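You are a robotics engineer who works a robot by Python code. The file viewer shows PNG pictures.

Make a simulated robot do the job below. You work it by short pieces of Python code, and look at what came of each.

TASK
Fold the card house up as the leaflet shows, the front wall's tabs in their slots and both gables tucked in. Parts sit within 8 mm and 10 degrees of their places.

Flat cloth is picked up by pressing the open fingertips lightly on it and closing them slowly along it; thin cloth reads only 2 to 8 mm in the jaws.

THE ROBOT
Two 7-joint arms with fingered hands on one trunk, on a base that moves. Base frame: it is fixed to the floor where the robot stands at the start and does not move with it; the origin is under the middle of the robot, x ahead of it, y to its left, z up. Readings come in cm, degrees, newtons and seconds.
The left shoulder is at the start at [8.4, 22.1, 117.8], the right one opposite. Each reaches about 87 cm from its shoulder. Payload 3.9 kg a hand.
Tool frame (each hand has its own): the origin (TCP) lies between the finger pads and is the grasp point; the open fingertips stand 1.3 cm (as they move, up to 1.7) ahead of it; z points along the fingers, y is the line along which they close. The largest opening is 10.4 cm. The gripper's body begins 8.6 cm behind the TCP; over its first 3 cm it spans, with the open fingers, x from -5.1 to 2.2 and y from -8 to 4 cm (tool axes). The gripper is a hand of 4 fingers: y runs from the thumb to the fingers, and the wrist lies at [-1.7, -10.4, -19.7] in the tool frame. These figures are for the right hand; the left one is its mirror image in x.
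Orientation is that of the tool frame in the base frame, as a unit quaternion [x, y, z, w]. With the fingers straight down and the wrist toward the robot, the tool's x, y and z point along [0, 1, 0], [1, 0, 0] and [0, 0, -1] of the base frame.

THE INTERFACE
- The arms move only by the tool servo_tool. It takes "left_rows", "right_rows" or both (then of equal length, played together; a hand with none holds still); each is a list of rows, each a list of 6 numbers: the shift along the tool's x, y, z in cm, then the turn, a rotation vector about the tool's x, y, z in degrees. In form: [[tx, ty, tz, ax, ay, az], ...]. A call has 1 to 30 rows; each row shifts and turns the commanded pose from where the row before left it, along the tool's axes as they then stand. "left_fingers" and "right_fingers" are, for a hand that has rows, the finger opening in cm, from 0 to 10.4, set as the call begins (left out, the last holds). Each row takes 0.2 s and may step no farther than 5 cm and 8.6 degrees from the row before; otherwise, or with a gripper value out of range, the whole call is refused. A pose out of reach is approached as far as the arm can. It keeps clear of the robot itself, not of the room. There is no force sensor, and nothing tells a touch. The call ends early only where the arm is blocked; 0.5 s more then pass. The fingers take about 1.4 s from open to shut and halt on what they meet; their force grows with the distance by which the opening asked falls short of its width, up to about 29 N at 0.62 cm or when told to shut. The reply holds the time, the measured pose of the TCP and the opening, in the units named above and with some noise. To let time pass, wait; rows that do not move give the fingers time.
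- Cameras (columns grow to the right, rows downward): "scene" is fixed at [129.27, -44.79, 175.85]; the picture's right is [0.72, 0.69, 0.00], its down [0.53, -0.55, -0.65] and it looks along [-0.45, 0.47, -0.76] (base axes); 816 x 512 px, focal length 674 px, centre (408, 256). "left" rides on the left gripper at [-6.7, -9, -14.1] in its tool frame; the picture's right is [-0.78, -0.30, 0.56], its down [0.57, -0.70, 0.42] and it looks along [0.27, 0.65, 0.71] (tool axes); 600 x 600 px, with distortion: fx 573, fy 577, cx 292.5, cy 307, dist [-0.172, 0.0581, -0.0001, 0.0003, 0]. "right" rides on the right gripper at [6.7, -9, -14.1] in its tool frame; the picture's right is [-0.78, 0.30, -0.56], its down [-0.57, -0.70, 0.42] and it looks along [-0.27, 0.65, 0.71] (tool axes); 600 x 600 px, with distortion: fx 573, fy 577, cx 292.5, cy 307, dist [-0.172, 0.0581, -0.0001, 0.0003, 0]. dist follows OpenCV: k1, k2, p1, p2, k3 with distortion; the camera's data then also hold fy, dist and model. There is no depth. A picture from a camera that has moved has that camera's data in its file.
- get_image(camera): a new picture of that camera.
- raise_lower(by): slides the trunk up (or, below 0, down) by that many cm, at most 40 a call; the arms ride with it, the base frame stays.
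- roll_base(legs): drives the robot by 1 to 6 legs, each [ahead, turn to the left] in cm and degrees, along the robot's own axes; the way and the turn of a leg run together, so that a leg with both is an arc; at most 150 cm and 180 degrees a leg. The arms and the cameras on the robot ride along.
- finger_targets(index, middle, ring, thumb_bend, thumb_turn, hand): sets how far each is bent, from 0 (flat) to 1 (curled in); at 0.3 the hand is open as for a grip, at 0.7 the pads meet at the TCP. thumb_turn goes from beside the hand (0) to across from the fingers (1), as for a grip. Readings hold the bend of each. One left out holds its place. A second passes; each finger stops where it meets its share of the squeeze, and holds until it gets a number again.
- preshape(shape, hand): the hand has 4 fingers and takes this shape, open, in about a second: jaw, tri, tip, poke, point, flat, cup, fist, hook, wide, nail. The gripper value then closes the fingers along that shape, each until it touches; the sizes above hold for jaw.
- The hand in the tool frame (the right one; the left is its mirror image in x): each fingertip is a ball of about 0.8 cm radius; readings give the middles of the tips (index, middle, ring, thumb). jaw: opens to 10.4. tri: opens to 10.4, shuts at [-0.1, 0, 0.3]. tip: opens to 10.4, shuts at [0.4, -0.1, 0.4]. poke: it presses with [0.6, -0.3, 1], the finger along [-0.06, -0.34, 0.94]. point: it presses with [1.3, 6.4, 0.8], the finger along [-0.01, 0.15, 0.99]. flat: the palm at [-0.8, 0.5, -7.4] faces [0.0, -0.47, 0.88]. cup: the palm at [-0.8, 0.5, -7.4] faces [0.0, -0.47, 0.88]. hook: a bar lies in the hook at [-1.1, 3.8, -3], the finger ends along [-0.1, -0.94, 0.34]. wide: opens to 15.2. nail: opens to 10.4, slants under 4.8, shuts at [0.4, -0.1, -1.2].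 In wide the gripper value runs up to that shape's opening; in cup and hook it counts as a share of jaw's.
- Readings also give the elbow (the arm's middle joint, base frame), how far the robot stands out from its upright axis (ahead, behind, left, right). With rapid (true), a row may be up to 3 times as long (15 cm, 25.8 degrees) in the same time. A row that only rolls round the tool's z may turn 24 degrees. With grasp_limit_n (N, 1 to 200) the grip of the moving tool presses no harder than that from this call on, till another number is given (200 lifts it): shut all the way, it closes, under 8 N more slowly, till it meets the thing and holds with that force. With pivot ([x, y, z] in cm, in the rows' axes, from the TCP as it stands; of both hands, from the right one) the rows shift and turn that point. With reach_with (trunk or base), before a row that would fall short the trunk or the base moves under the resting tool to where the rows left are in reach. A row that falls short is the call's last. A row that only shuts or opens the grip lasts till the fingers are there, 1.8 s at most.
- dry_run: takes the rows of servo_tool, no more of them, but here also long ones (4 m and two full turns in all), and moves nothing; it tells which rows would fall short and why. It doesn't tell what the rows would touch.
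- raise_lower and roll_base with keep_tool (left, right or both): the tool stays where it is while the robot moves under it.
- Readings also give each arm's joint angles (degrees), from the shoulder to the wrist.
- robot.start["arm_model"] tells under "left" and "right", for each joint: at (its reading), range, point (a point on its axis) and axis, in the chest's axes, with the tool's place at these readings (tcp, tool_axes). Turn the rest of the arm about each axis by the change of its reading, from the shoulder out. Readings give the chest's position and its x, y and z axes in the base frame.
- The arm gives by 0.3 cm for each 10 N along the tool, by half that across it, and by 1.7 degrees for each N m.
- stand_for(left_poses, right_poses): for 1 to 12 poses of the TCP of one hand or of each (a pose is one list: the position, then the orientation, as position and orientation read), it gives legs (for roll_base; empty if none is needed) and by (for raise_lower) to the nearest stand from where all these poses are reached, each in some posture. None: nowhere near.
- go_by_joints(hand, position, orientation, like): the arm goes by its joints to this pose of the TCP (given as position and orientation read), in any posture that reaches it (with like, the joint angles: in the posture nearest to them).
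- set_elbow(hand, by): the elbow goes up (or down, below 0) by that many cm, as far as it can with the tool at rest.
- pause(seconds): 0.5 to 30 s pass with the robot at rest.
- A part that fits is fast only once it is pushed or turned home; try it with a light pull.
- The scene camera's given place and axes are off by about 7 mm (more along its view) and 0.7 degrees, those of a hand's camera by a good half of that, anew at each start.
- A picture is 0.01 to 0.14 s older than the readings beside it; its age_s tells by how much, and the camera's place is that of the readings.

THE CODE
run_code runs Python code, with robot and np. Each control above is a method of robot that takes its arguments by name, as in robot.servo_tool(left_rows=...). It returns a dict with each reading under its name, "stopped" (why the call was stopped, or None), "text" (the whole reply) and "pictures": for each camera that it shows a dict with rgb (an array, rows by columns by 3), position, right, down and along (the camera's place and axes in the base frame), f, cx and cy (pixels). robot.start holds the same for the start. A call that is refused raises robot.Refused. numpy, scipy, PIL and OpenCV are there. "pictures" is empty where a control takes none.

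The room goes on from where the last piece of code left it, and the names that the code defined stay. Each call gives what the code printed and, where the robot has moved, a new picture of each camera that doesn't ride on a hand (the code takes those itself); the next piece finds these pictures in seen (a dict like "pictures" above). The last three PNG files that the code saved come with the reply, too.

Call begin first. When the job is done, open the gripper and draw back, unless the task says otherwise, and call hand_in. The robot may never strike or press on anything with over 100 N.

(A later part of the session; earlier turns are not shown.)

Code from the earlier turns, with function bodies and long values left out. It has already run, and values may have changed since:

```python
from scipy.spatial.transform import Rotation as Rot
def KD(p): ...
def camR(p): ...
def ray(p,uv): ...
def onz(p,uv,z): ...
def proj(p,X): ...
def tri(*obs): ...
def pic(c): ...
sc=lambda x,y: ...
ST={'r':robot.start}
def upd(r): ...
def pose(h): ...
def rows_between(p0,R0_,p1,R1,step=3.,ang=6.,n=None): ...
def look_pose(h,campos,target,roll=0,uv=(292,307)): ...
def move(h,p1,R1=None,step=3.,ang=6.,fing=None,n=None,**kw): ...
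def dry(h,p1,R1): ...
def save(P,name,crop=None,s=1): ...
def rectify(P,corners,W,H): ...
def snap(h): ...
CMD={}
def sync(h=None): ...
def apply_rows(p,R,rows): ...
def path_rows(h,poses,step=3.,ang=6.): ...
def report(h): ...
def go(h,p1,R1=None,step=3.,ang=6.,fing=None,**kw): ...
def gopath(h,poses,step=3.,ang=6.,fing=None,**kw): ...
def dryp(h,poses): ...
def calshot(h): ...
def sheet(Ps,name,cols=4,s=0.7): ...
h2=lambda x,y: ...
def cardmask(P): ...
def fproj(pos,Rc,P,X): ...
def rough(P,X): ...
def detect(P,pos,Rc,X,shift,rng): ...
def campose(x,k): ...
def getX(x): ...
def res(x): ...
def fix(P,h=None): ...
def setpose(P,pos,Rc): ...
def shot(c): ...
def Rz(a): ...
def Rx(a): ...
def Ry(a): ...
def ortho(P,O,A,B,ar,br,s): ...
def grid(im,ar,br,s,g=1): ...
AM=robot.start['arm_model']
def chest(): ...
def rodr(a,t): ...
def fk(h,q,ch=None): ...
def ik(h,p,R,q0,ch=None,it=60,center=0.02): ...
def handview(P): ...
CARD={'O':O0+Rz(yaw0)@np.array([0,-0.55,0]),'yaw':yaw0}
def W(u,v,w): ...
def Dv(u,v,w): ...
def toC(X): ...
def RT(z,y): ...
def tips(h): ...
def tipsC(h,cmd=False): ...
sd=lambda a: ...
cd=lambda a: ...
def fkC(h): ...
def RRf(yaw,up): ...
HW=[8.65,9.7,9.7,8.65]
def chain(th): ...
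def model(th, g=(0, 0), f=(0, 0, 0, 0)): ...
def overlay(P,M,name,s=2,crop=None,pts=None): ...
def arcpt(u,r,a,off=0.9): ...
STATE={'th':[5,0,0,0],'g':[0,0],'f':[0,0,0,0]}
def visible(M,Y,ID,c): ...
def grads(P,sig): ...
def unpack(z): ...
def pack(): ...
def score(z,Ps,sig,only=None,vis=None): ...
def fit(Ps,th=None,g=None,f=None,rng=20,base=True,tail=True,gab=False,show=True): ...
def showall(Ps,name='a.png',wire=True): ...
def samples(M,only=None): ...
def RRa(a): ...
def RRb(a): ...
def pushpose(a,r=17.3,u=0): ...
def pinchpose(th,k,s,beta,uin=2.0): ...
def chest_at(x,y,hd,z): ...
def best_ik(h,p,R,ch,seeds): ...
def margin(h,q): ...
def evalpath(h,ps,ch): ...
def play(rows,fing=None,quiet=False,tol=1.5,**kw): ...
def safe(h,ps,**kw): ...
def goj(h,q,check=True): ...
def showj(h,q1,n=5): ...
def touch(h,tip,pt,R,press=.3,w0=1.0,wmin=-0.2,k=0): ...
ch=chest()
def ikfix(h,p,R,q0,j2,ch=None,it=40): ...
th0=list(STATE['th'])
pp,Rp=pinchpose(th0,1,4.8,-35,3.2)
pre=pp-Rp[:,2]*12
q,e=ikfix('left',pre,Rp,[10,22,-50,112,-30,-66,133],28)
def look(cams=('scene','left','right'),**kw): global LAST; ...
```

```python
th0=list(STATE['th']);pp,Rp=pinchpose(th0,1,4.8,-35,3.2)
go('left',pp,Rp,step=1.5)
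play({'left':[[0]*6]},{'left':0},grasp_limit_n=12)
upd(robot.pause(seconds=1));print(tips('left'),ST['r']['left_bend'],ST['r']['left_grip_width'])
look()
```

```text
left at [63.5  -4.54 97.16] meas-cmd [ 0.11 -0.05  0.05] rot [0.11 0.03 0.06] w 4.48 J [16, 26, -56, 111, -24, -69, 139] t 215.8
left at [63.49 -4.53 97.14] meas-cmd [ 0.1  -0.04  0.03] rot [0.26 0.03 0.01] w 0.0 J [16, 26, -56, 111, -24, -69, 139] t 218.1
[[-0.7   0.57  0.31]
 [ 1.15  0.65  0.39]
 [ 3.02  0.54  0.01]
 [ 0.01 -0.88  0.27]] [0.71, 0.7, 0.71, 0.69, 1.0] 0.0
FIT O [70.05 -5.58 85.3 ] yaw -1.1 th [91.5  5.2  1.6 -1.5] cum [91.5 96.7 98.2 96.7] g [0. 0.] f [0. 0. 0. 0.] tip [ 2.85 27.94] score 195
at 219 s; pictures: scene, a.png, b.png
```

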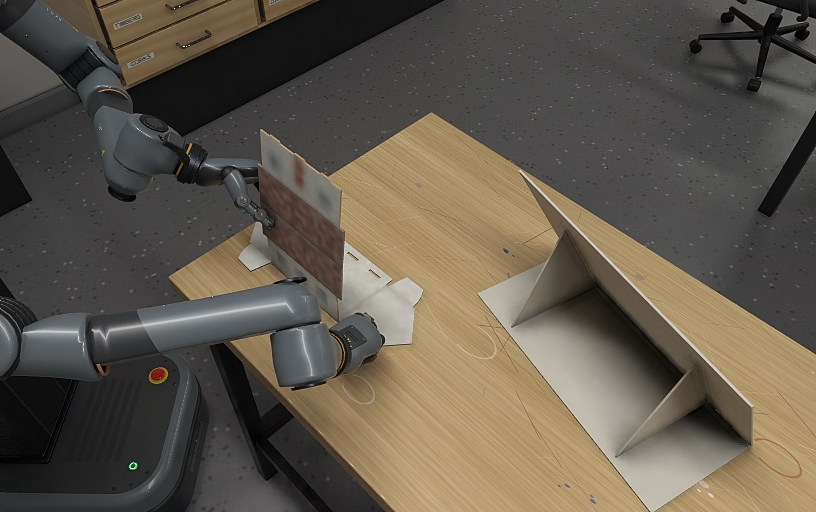

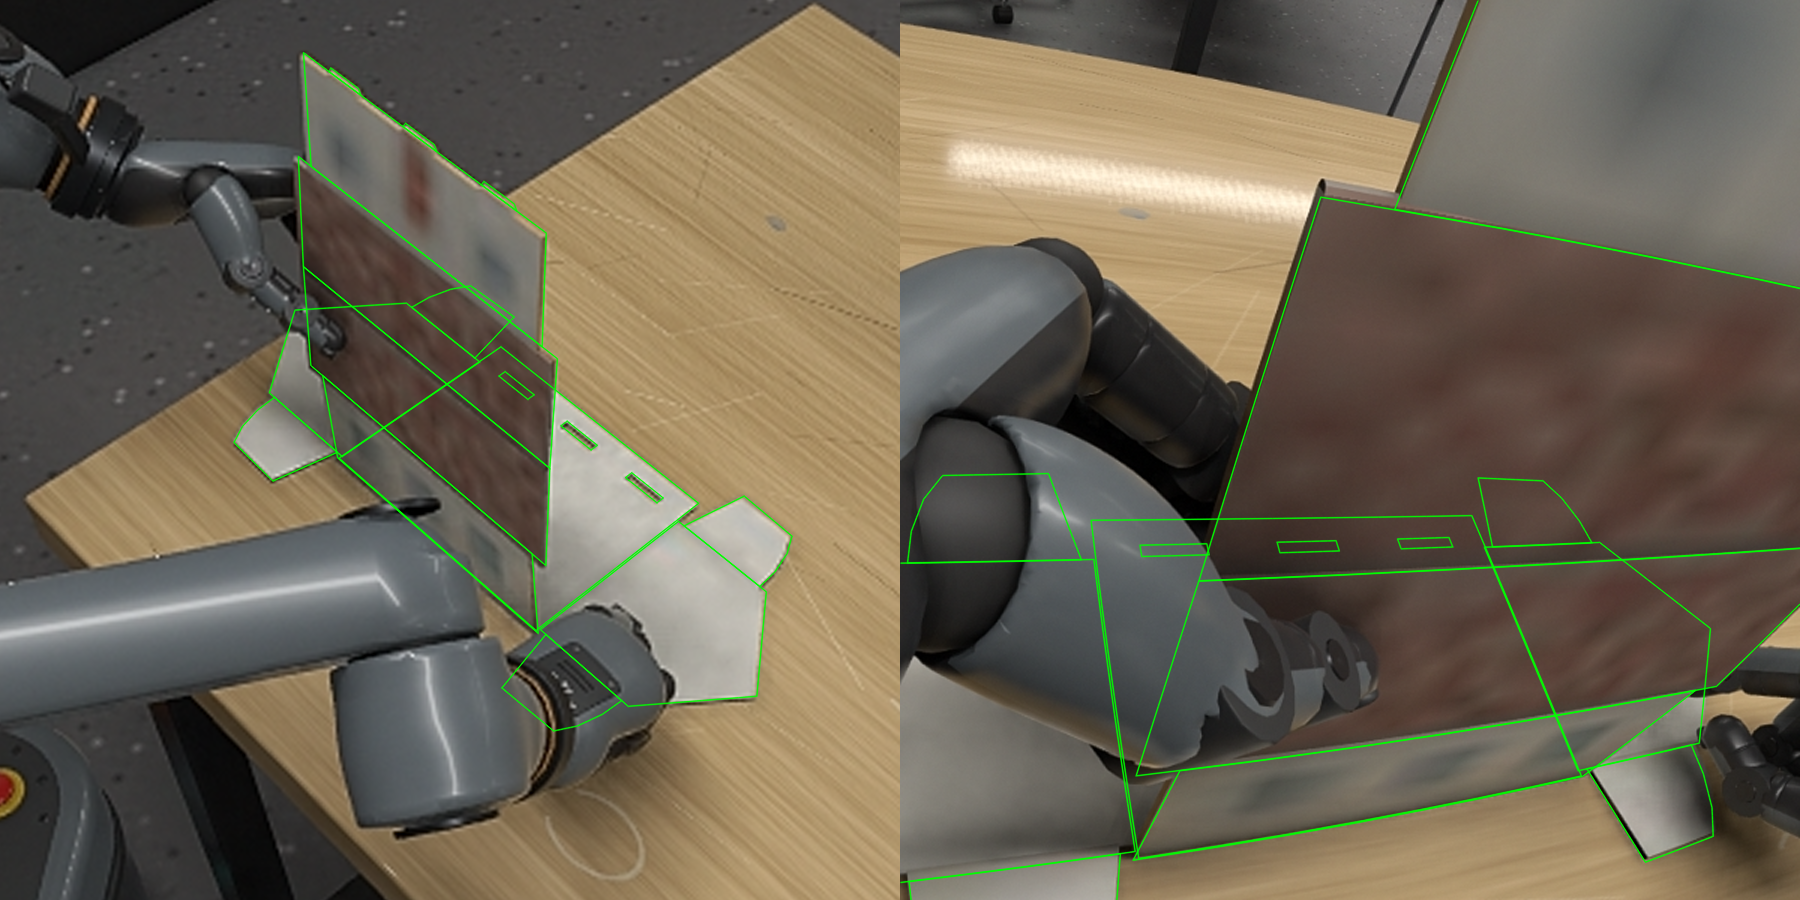

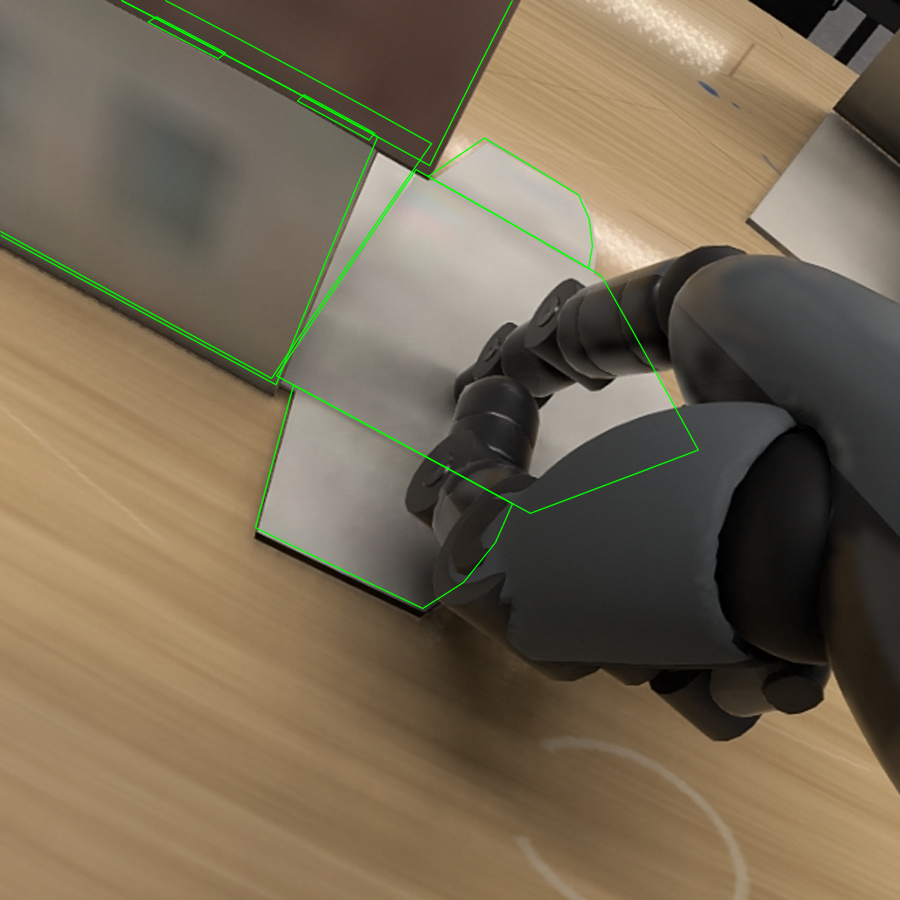

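```python
def panelT(th,k):
    Pn,D=chain(th);d=D[k];n=np.array([d[1],-d[0]])
    return W(0,*Pn[k]),np.array([Dv(1,0,0),Dv(0,*d),Dv(0,*n)]).T
GR={}
def grab(th,k,h='left'):
    o,B=panelT(th,k);p,R=CMD[h];GR.update(k=k,p=B.T@(p-o),R=B.T@R,th=np.array(th,float),h=h,card=(CARD['O'].copy(),CARD['yaw']))
def carry_pose(th):
    sv=(CARD['O'],CARD['yaw']);CARD['O'],CARD['yaw']=GR['card']
    o,B=panelT(th,GR['k']);CARD['O'],CARD['yaw']=sv
    return o+B@GR['p'],B@GR['R']
def carry(th,da=4.,dry_only=False):
    th=np.array(th,float);t0=GR['th'];n=int(max(1,np.ceil(abs(np.cumsum(th-t0)[:GR['k']+1]).max()/da)))
    ps=[carry_pose(t0+(th-t0)*(i+1)/n) for i in range(n)]
    t=dryp(GR['h'],ps[::-1][::max(1,(n+9)//10)][::-1])
    if dry_only: print(t[:300]);return
    if not t.startswith('every'): raise RuntimeError(t[:400])
    gopath(GR['h'],ps,step=2,ang=8);GR['th']=th
grab([91.5,5.2,0,0],1)
carry([91,45,0,0]);print(tips('left'));report('right')
look(th=[91,45,1,0],rng=14)
```

```text
left at [63.58 -1.4  95.48] meas-cmd [ 0.13  0.2  -0.03] rot [-0.09 -0.24 -0.13] w 0.0 J [16, 26, -37, 112, 23, -64, 133] t 221.6
[[-0.61  0.49  0.25]
 [ 1.15  0.65  0.39]
 [ 3.02  0.54  0.01]
 [ 0.05 -0.97  0.25]]
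right at [84.3  -9.52 85.61] meas-cmd [-0.11  0.2   0.4 ] rot [ 0.94  0.05 -0.01] w 9.59 J [43, 32, -31, 58, 78, -61, -35] t 221.6
FIT O [70.62 -7.51 85.3 ] yaw 6.5 th [116.5  17.7  -4.4   5.1] cum [116.5 134.1 129.7 134.7] g [0. 0.] f [0. 0. 0. 0.] tip [17.54 21.71] score 161
at 222 s; pictures: scene, a.png, b.png
```

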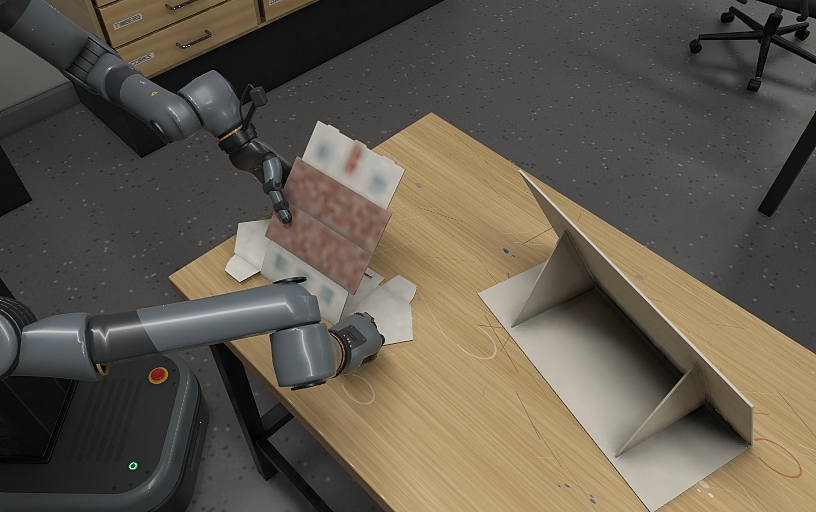

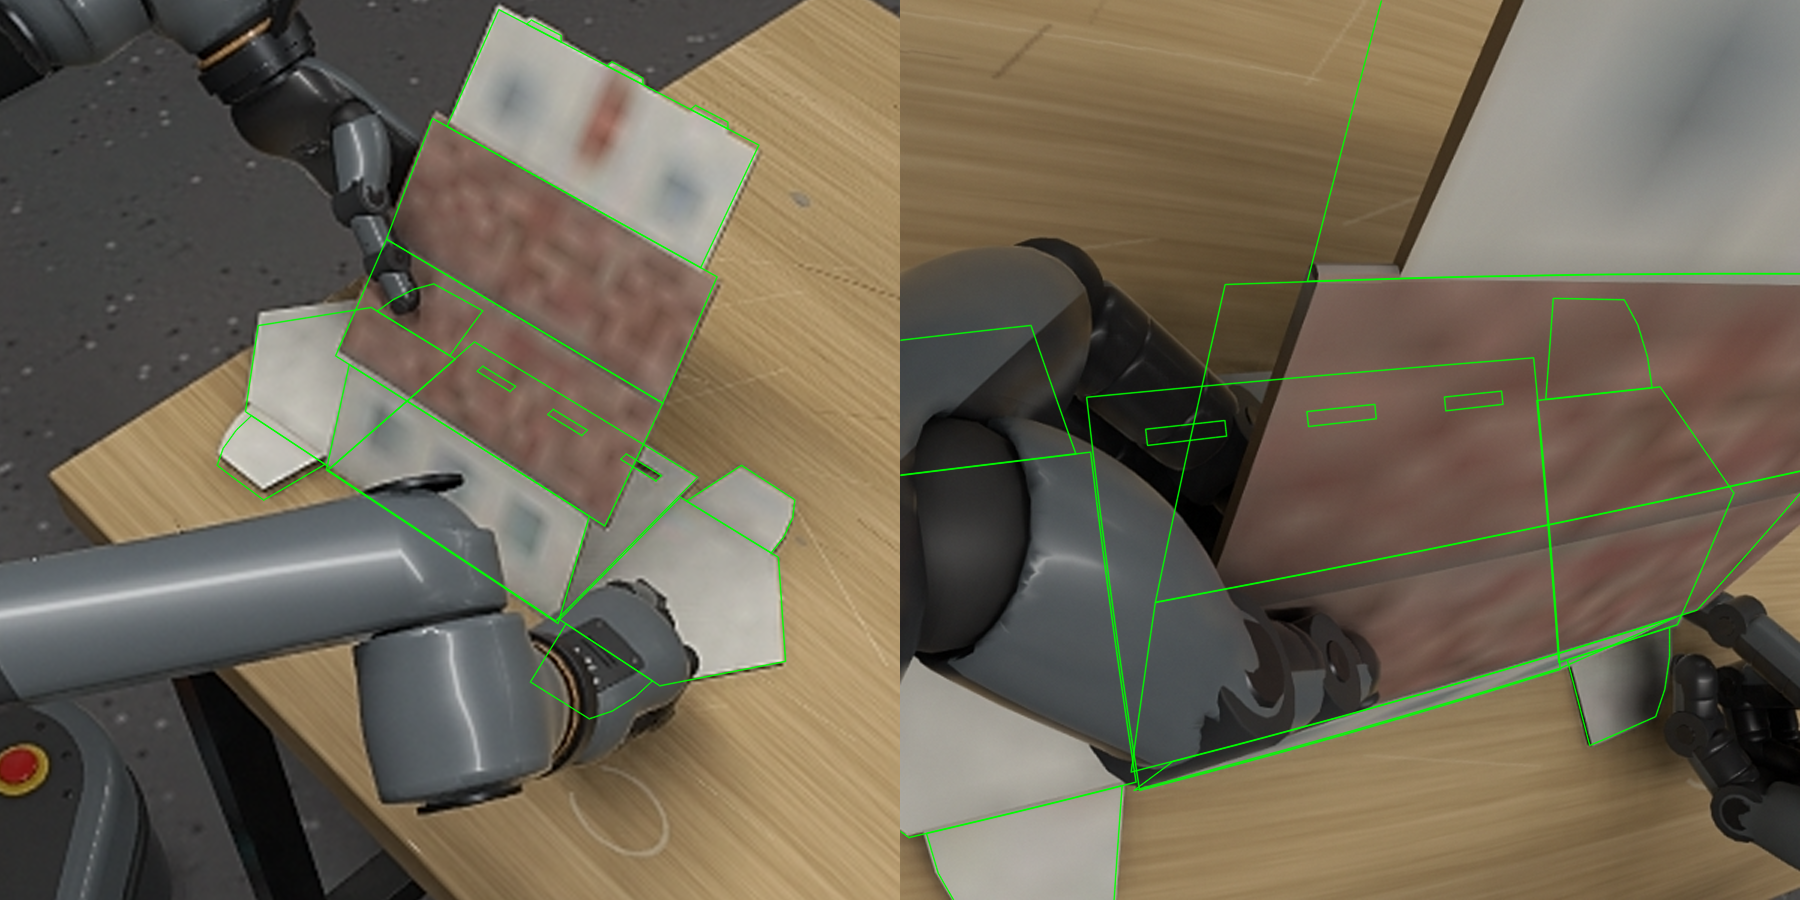

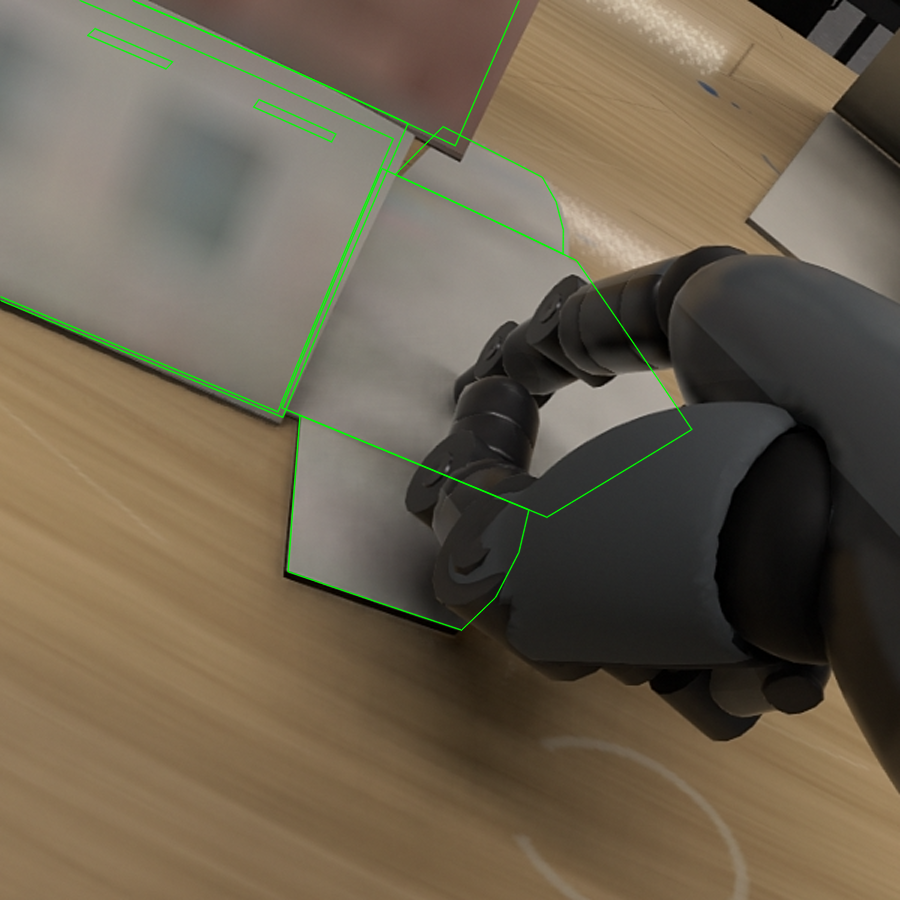

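```python
carry([91.5,8,0,0])
play({'left':[[0]*6]},{'left':4.0})
CARD['yaw']=4
look(th=[92,6,1,0],rng=10)
```

```text
left at [63.44 -4.19 97.14] meas-cmd [0.05 0.06 0.07] rot [ 0.08  0.16 -0.  ] w 0.0 J [16, 26, -54, 112, -21, -68, 138] t 224.8
left at [63.3  -4.26 97.27] meas-cmd [-0.09 -0.01  0.2 ] rot [ 0.09  0.04 -0.25] w 3.96 J [16, 26, -54, 112, -21, -68, 138] t 226.5
FIT O [70.19 -6.4  85.3 ] yaw 2.9 th [92.6  4.4  1.6 -1. ] cum [92.6 97.  98.5 97.5] g [0. 0.] f [0. 0. 0. 0.] tip [ 3.14 27.91] score 190
at 226 s; pictures: scene, a.png, b.png
```

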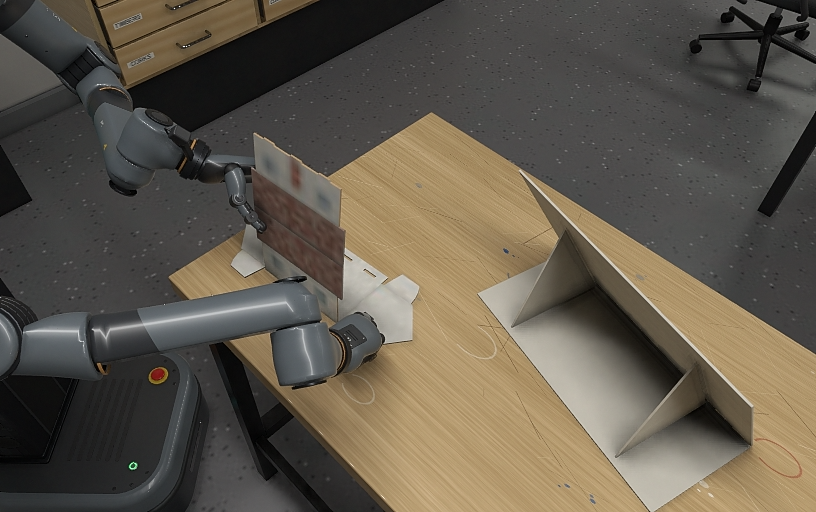

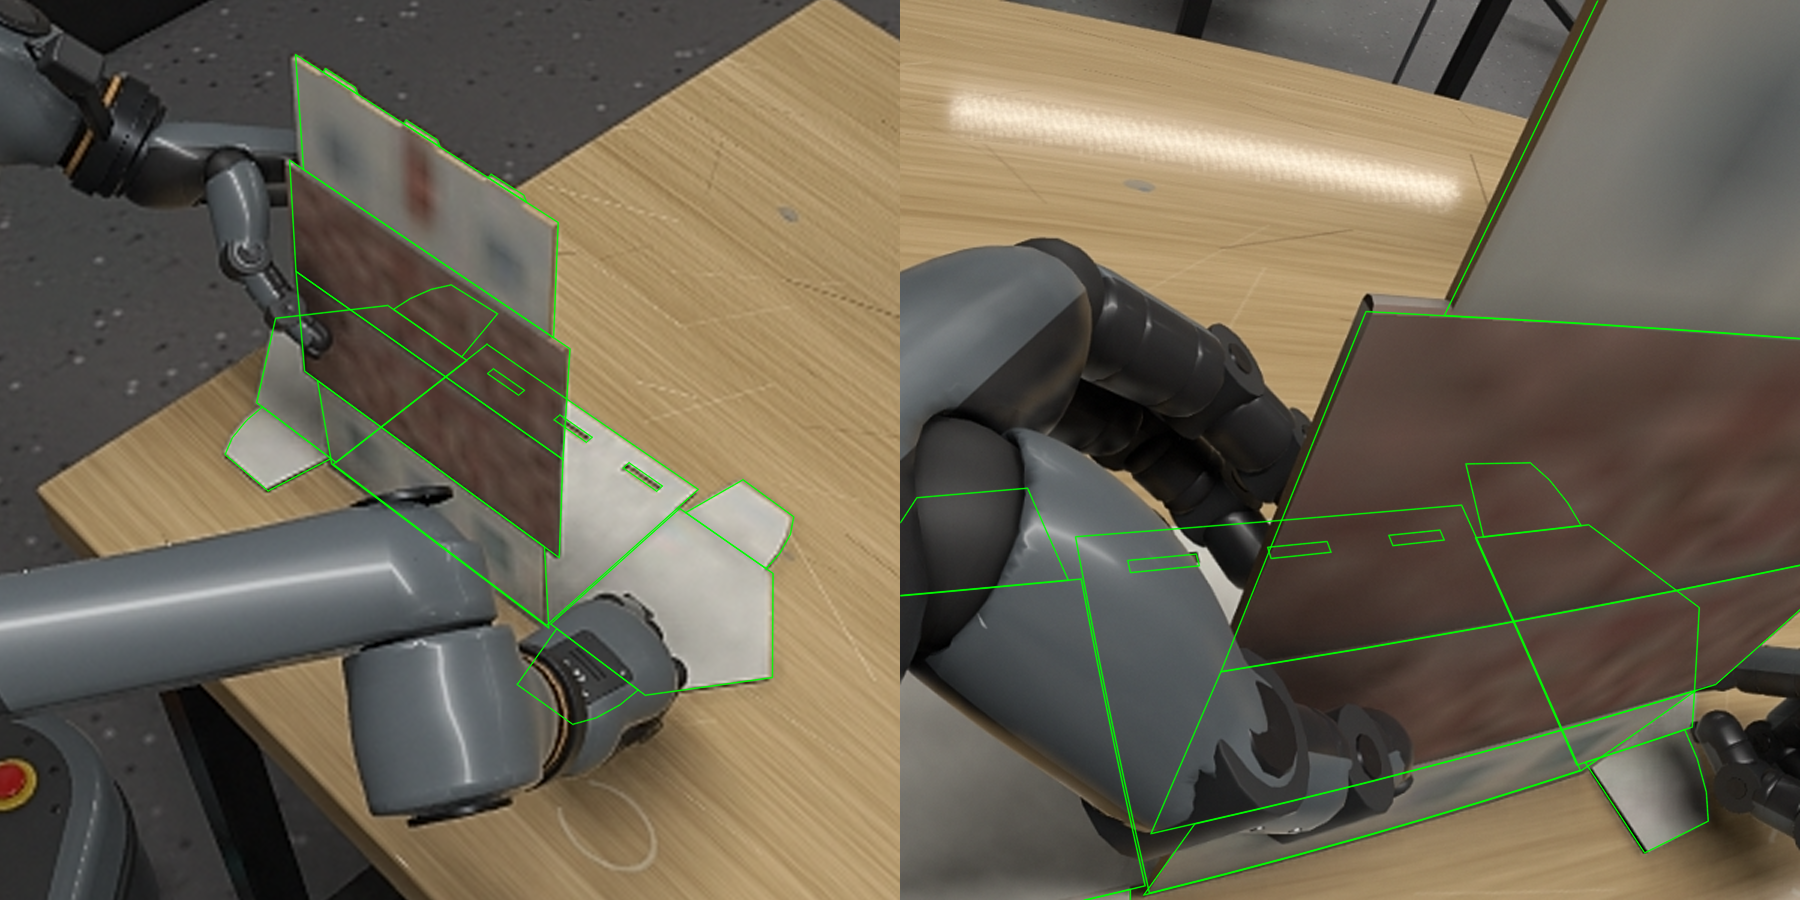

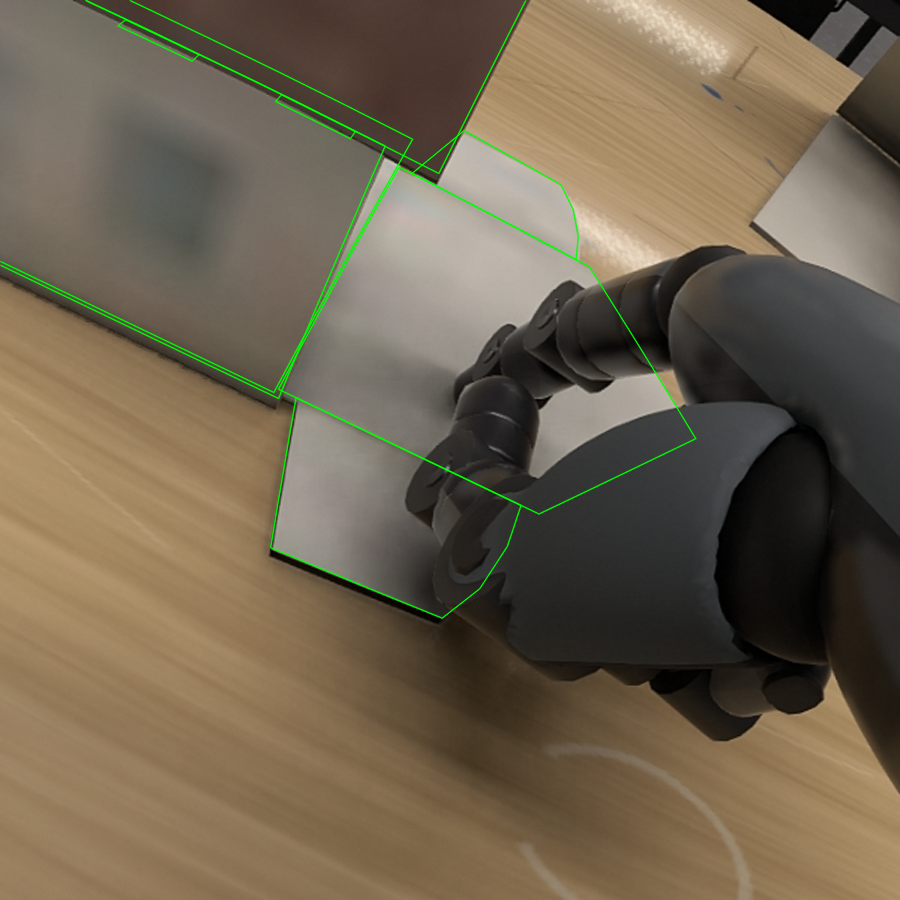

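```python
go('right',CMD['right'][0]+[0,0,1.5],step=.5,quiet=True)
RS=RT((0,0,-1),(0,1,0))
safe('right',[(CMD['right'][0]+[0,-8,4],None),(W(6,-14,5),RS)])
upd(robot.preshape(shape='jaw',hand='right'));upd(robot.pause(seconds=.5));print(tips('right'))
tm=tips('right')[1]
safe('right',[(W(-3.5,-5,3)-RS@tm,RS),(W(-3.5,-2.2,1.0)-RS@tm,RS)],step=1.5)
print(tipsC('right'))
look()
```

```text
Traceback (most recent call last):
  File "code48", line 4, in <module>
    safe('right',[(CMD['right'][0]+[0,-8,4],None),(W(6,-14,5),RS)])
    ~~~~^^^^^^^^^^^^^^^^^^^^^^^^^^^^^^^^^^^^^^^^^^^^^^^^^^^^^^^^^^^
  File "code34", line 22, in safe
    t=dryp(h,ps)
  File "code10", line 45, in dryp
    p1=np.array(p1,float);rows+=rows_between(p,R,p1,R1,n=min(k,8));p,R=p1,R1
                                ~~~~~~~~~~~~^^^^^^^^^^^^^^^^^^^^^^
  File "code3", line 13, in rows_between
    rv=Rot.from_matrix(R0_.T@R1).as_rotvec()
                       ~~~~~^~~
ValueError: matmul: Input operand 1 does not have enough dimensions (has 0, gufunc core with signature (n?,k),(k,m?)->(n?,m?) requires 1)
at 227 s; pictures: scene
```

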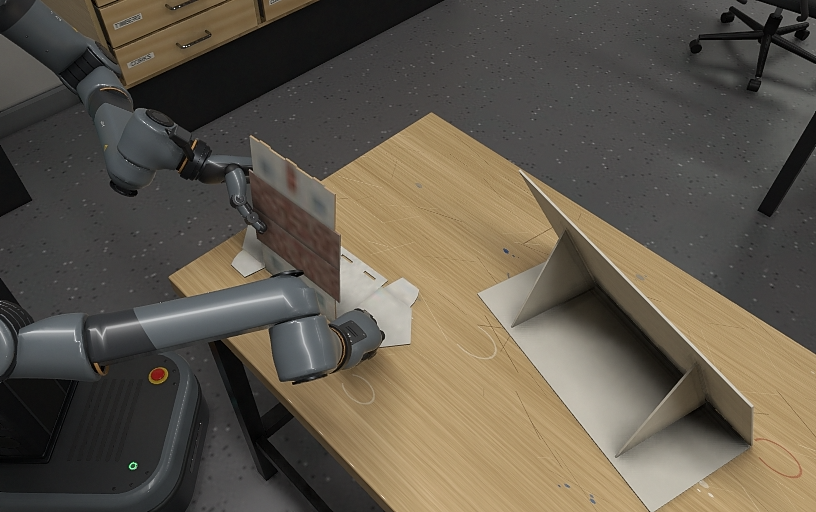

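```python
def dryp(h,poses):
    p,R=CMD[h];rows=[];k=max(1,30//len(poses))
    for p1,R1 in poses:
        p1=np.array(p1,float);R1=R if R1 is None else R1;rows+=rows_between(p,R,p1,R1,n=min(k,8));p,R=p1,R1
    return robot.dry_run(**{h+'_rows':rows})['text']
safe('right',[(CMD['right'][0]+[1,-8,4],None),(W(6,-16,6),RS)])
upd(robot.preshape(shape='jaw',hand='right'));upd(robot.pause(seconds=.5));print(tips('right'))
look(rng=6)
```

```text
right at [ 76.97 -22.08  91.51] meas-cmd [-0.02 -0.01  0.21] rot [-0.01  0.34  0.18] w 0.01 J [13, 56, -24, 113, 67, -59, -17] t 229.3
[[ 1.21  5.91  0.28]
 [-1.1   5.88  0.38]
 [-3.5   5.87  0.11]
 [ 0.06 -6.12  0.05]]
FIT O [70.12 -6.6  85.3 ] yaw 1.4 th [92.2  3.   1.8  0.6] cum [92.2 95.2 97.  97.5] g [0. 0.] f [0. 0. 0. 0.] tip [ 2.69 27.96] score 226
at 231 s; pictures: scene, a.png, b.png
```

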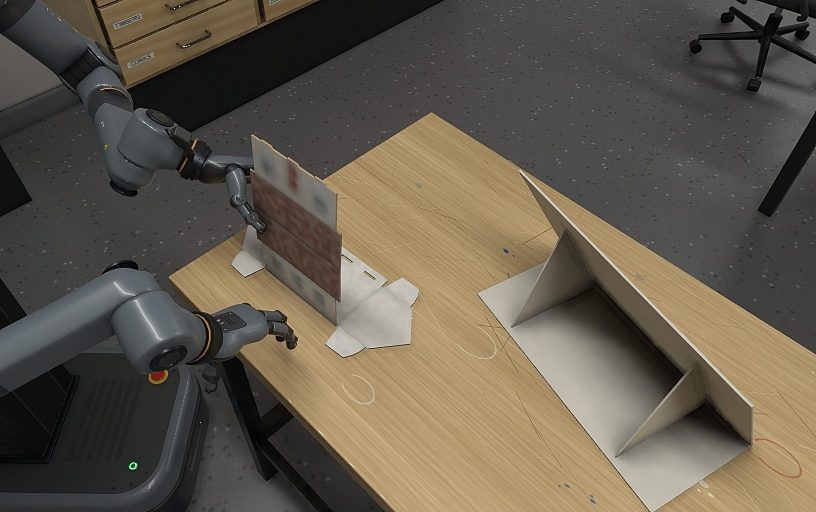

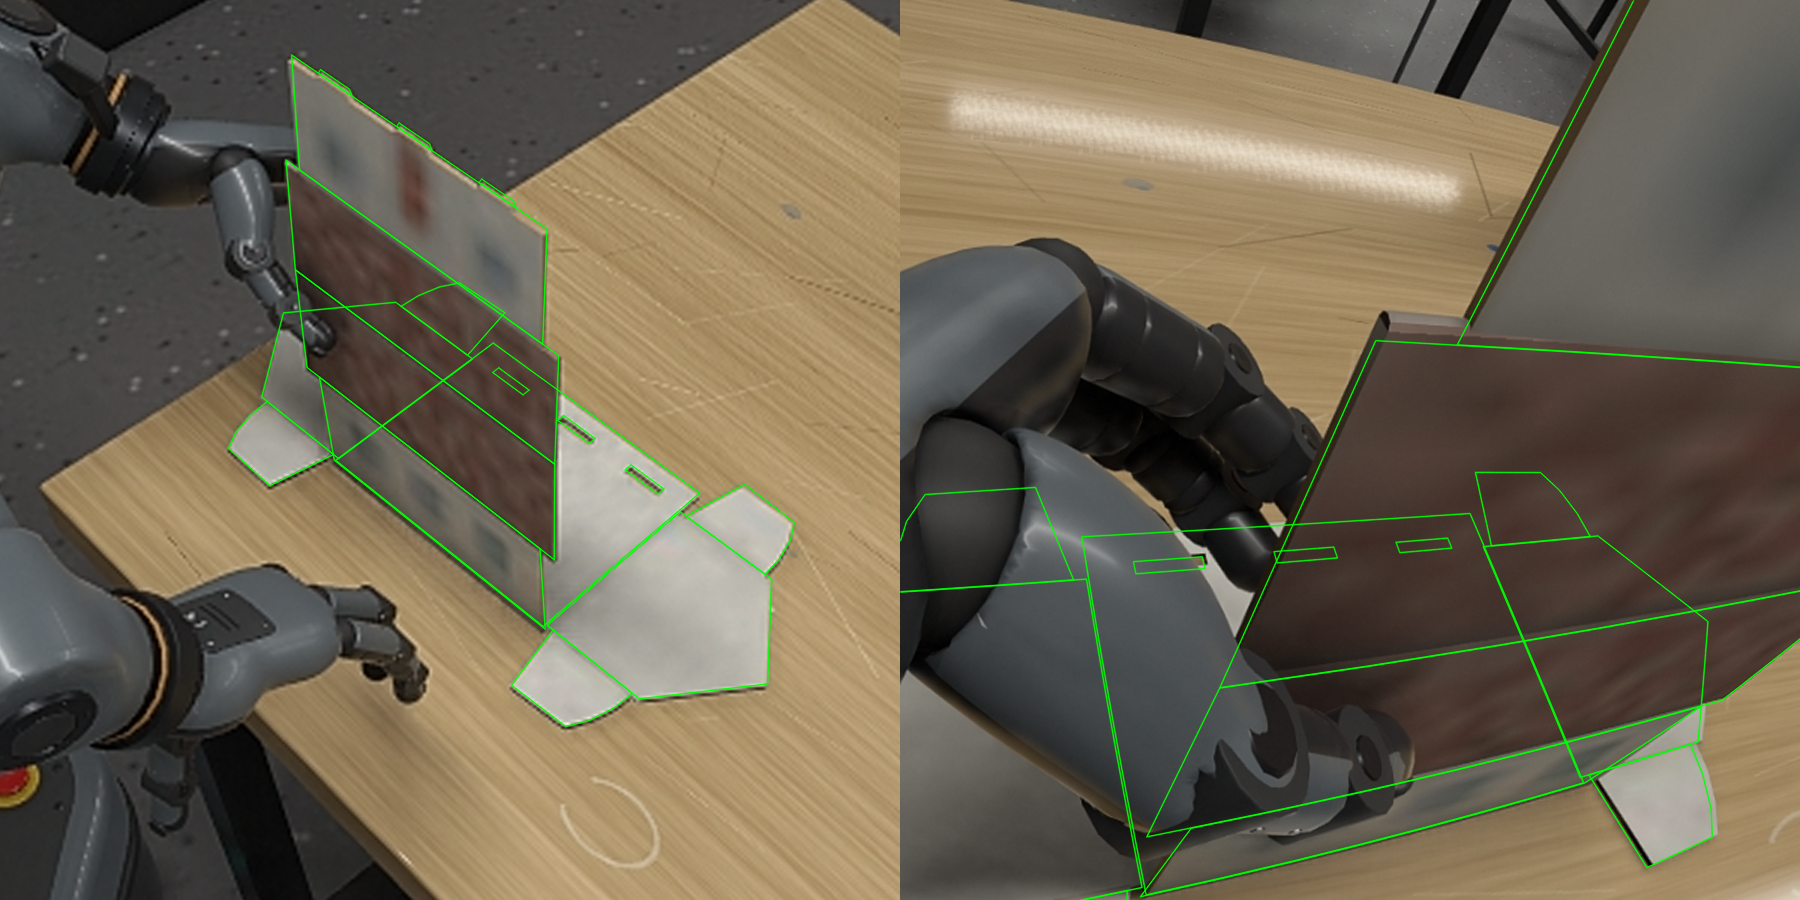

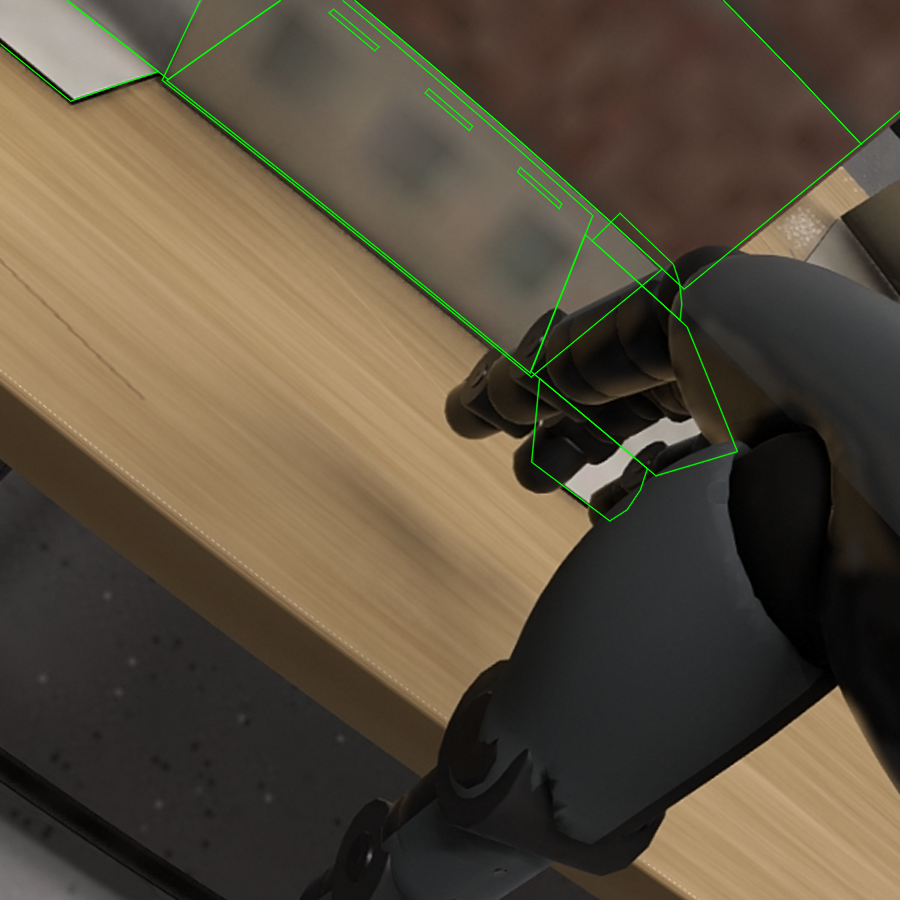

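```python
RS=RT((0,0,-1),(0,1,0));tm=tips('right')[1]
safe('right',[(W(-3.5,-5,3)-RS@tm,RS),(W(-3.5,-2.2,1.0)-RS@tm,RS)],step=1.5)
go('right',W(-3.5,-1.0,1.0)-RS@tm,RS,step=.3);print(tipsC('right'))
look()
th0=list(STATE['th']);pp,Rp=pinchpose(th0,1,4.8,-35,3.2)
go('left',pp,Rp,step=1)
play({'left':[[0]*6]},{'left':0},grasp_limit_n=12)
upd(robot.pause(seconds=.5));print(tips('left'))
grab(th0,1)
carry([th0[0],35,0,0]);print(tips('left'));report('right')
look(th=[92,35,1,0],rng=14)
```

```text
right at [ 65.52 -14.77  86.86] meas-cmd [-0.2   0.02  0.18] rot [-0.35  0.34  0.2 ] w 10.15 J [14, 42, -39, 115, 41, -58, 1] t 233.6
right at [ 65.59 -13.67  86.74] meas-cmd [-0.1  -0.08  0.06] rot [-0.23  0.34  0.2 ] w 10.15 J [15, 40, -40, 113, 40, -58, 1] t 234.9
[[ -5.93  -1.05   1.14]
 [ -3.62  -1.07   1.03]
 [ -1.22  -1.07   1.29]
 [ -4.71 -12.91   1.35]]
FIT O [70.15 -6.08 85.3 ] yaw -0.4 th [90.8  4.4 -0.2  2.4] cum [90.8 95.2 95.1 97.5] g [0. 0.] f [0. 0. 0. 0.] tip [ 2.27 27.99] score 238
left at [63.41 -5.41 97.09] meas-cmd [ 0.    0.07 -0.04] rot [-0.05 -0.1  -0.17] w 3.97 J [16, 24, -57, 111, -28, -70, 140] t 235.9
left at [63.42 -5.42 97.1 ] meas-cmd [ 0.01  0.06 -0.03] rot [ 0.   -0.11 -0.27] w 0.14 J [16, 24, -57, 111, -27, -70, 140] t 238.0
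[[-0.65  0.53  0.35]
 [ 1.07  0.36  0.4 ]
 [ 3.01  0.19  0.  ]
 [ 0.08 -0.96  0.33]]
left at [63.54 -2.93 96.23] meas-cmd [0.11 0.1  0.02] rot [ 0.19 -0.14  0.14] w 0.0 J [14, 24, -42, 114, 7, -67, 136] t 240.7
[[-0.73  0.58  0.28]
 [ 1.16  0.45  0.39]
 [ 3.08  0.44  0.13]
 [-0.05 -1.04  0.34]]
right at [ 65.58 -13.62  86.79] meas-cmd [-0.11 -0.03  0.11] rot [-0.01  0.46  0.09] w 10.15 J [15, 40, -40, 113, 40, -58, 1] t 240.7
FIT O [70.5 -6.  85.3] yaw -0.5 th [87.1 16.8 -4.7 -7.9] cum [ 87.1 104.   99.2  91.3] g [0. 0.] f [0. 0. 0. 0.] tip [ 2.69 27.79] score 61
at 241 s; pictures: scene, a.png, b.png
```

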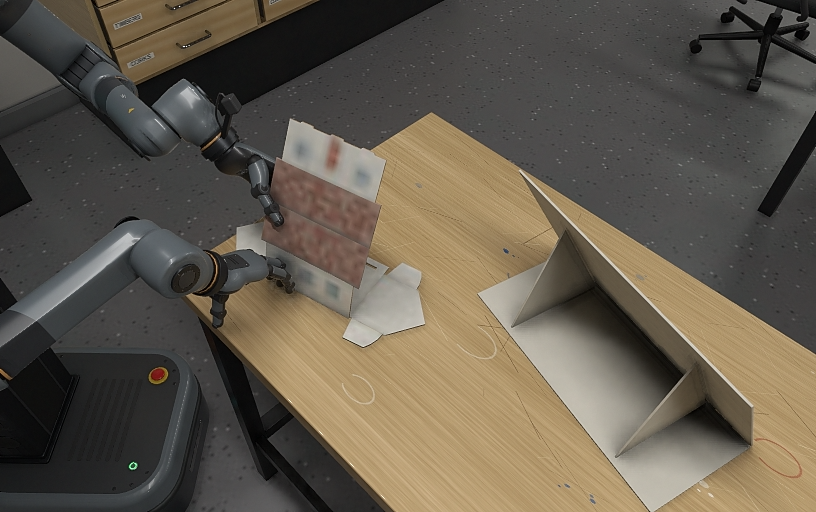

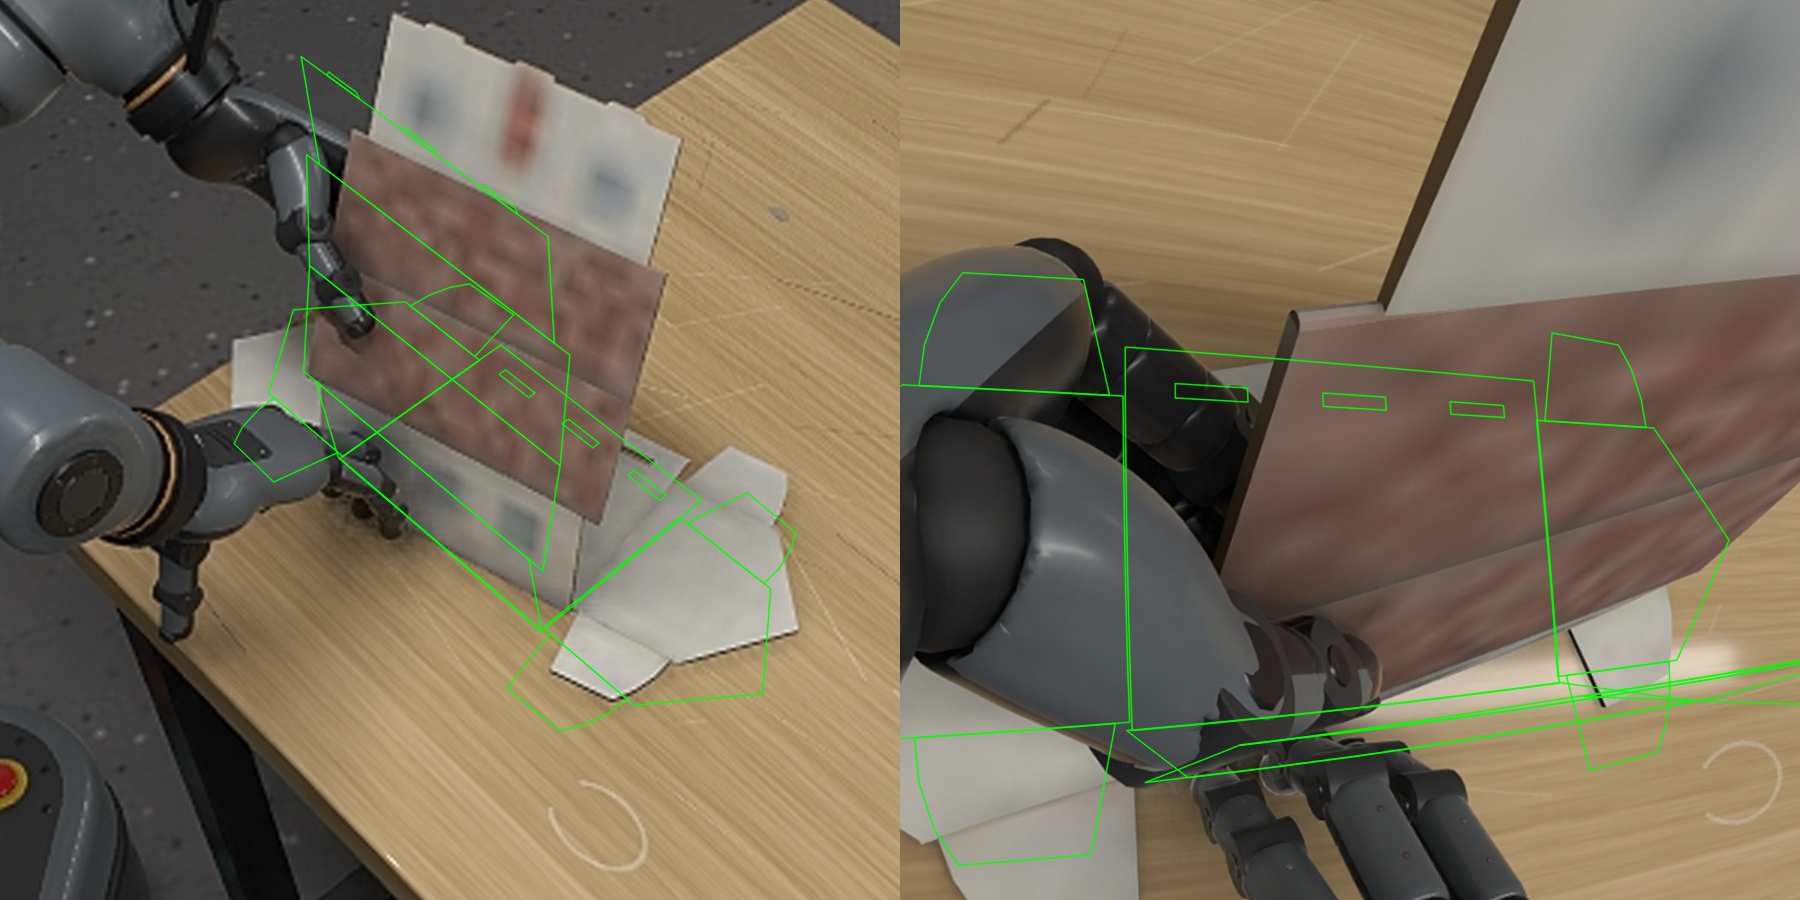

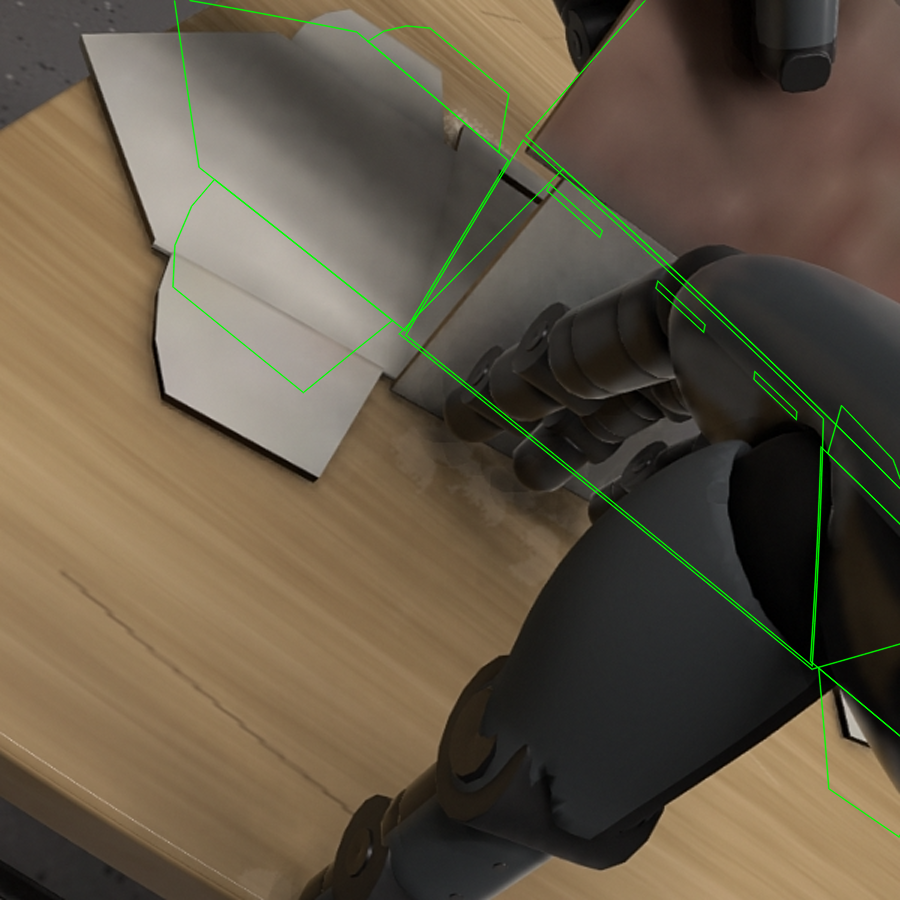

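```python
carry([GR['th'][0],5,0,0])
play({'left':[[0]*6]},{'left':4.0})
CARD['O'][:2]=[70.15,-6.0];CARD['yaw']=2
look(th=[92,4,1,0],rng=10)
def pinchpose(th,k,s,beta,uin=2.0,gam=0):
    Pn,D=chain(th);d=D[k];n=np.array([d[1],-d[0]]);c=Pn[k]+s*d
    R=RT((cd(beta),*(sd(beta)*d)),(0,*n))@Rx(gam);return W(-HW[k]+uin,*c)-R@np.array([0,0,.3]),R
ch=chest()
for beta in (-8,5):
 for gam in (-15,0,15):
  ps=[pinchpose((90,t,0,0),1,4.8,beta,5.3,gam) for t in (5,30,60,95)]
  for j2 in (12,25):
    q=[0,10,-45,110,-50,-50,150];out=[]
    for p,R in ps:
        q,e=ikfix('left',p,R,q,j2,ch);out.append(q.round().astype(int).tolist() if e<.1 else None)
    print(beta,gam,j2,out)
```

```text
left at [63.6  -5.41 97.11] meas-cmd [ 0.19  0.03 -0.02] rot [0.04 0.17 0.22] w 0.0 J [16, 24, -56, 110, -27, -71, 140] t 242.7
left at [63.6  -5.42 97.08] meas-cmd [ 0.19  0.02 -0.05] rot [-0.22  0.12  0.22] w 3.82 J [16, 24, -56, 110, -27, -71, 140] t 244.3
FIT O [70.21 -5.92 85.3 ] yaw 3.5 th [80.  -3.4 -9.2  3.5] cum [80.  76.6 67.4 70.9] g [0. 0.] f [0. 0. 0. 0.] tip [-7.88 26.88] score 72
-8 -15 12 [None, None, None, [13, 12, -29, 105, 29, -71, 171]]
-8 -15 25 [None, None, None, None]
-8 0 12 [None, [3, 12, -46, 100, -42, -46, 171], [3, 12, -39, 106, -7, -49, 165], [5, 12, -28, 105, 32, -53, 163]]
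-8 0 25 [None, None, None, None]
-8 15 12 [[-2, 12, -39, 95, -67, -21, 170], [-2, 12, -39, 100, -30, -24, 157], [-1, 12, -34, 104, 8, -29, 149], [1, 12, -27, 102, 46, -35, 148]]
-8 15 25 [None, None, None, [7, 25, -39, 102, 41, -23, 166]]
5 -15 12 [None, None, None, None]
5 -15 25 [None, None, None, None]
5 0 12 [None, None, None, None]
5 0 25 [None, None, None, None]
5 15 12 [None, None, None, None]
5 15 25 [None, None, None, None]
at 244 s; pictures: scene, a.png, b.png
```

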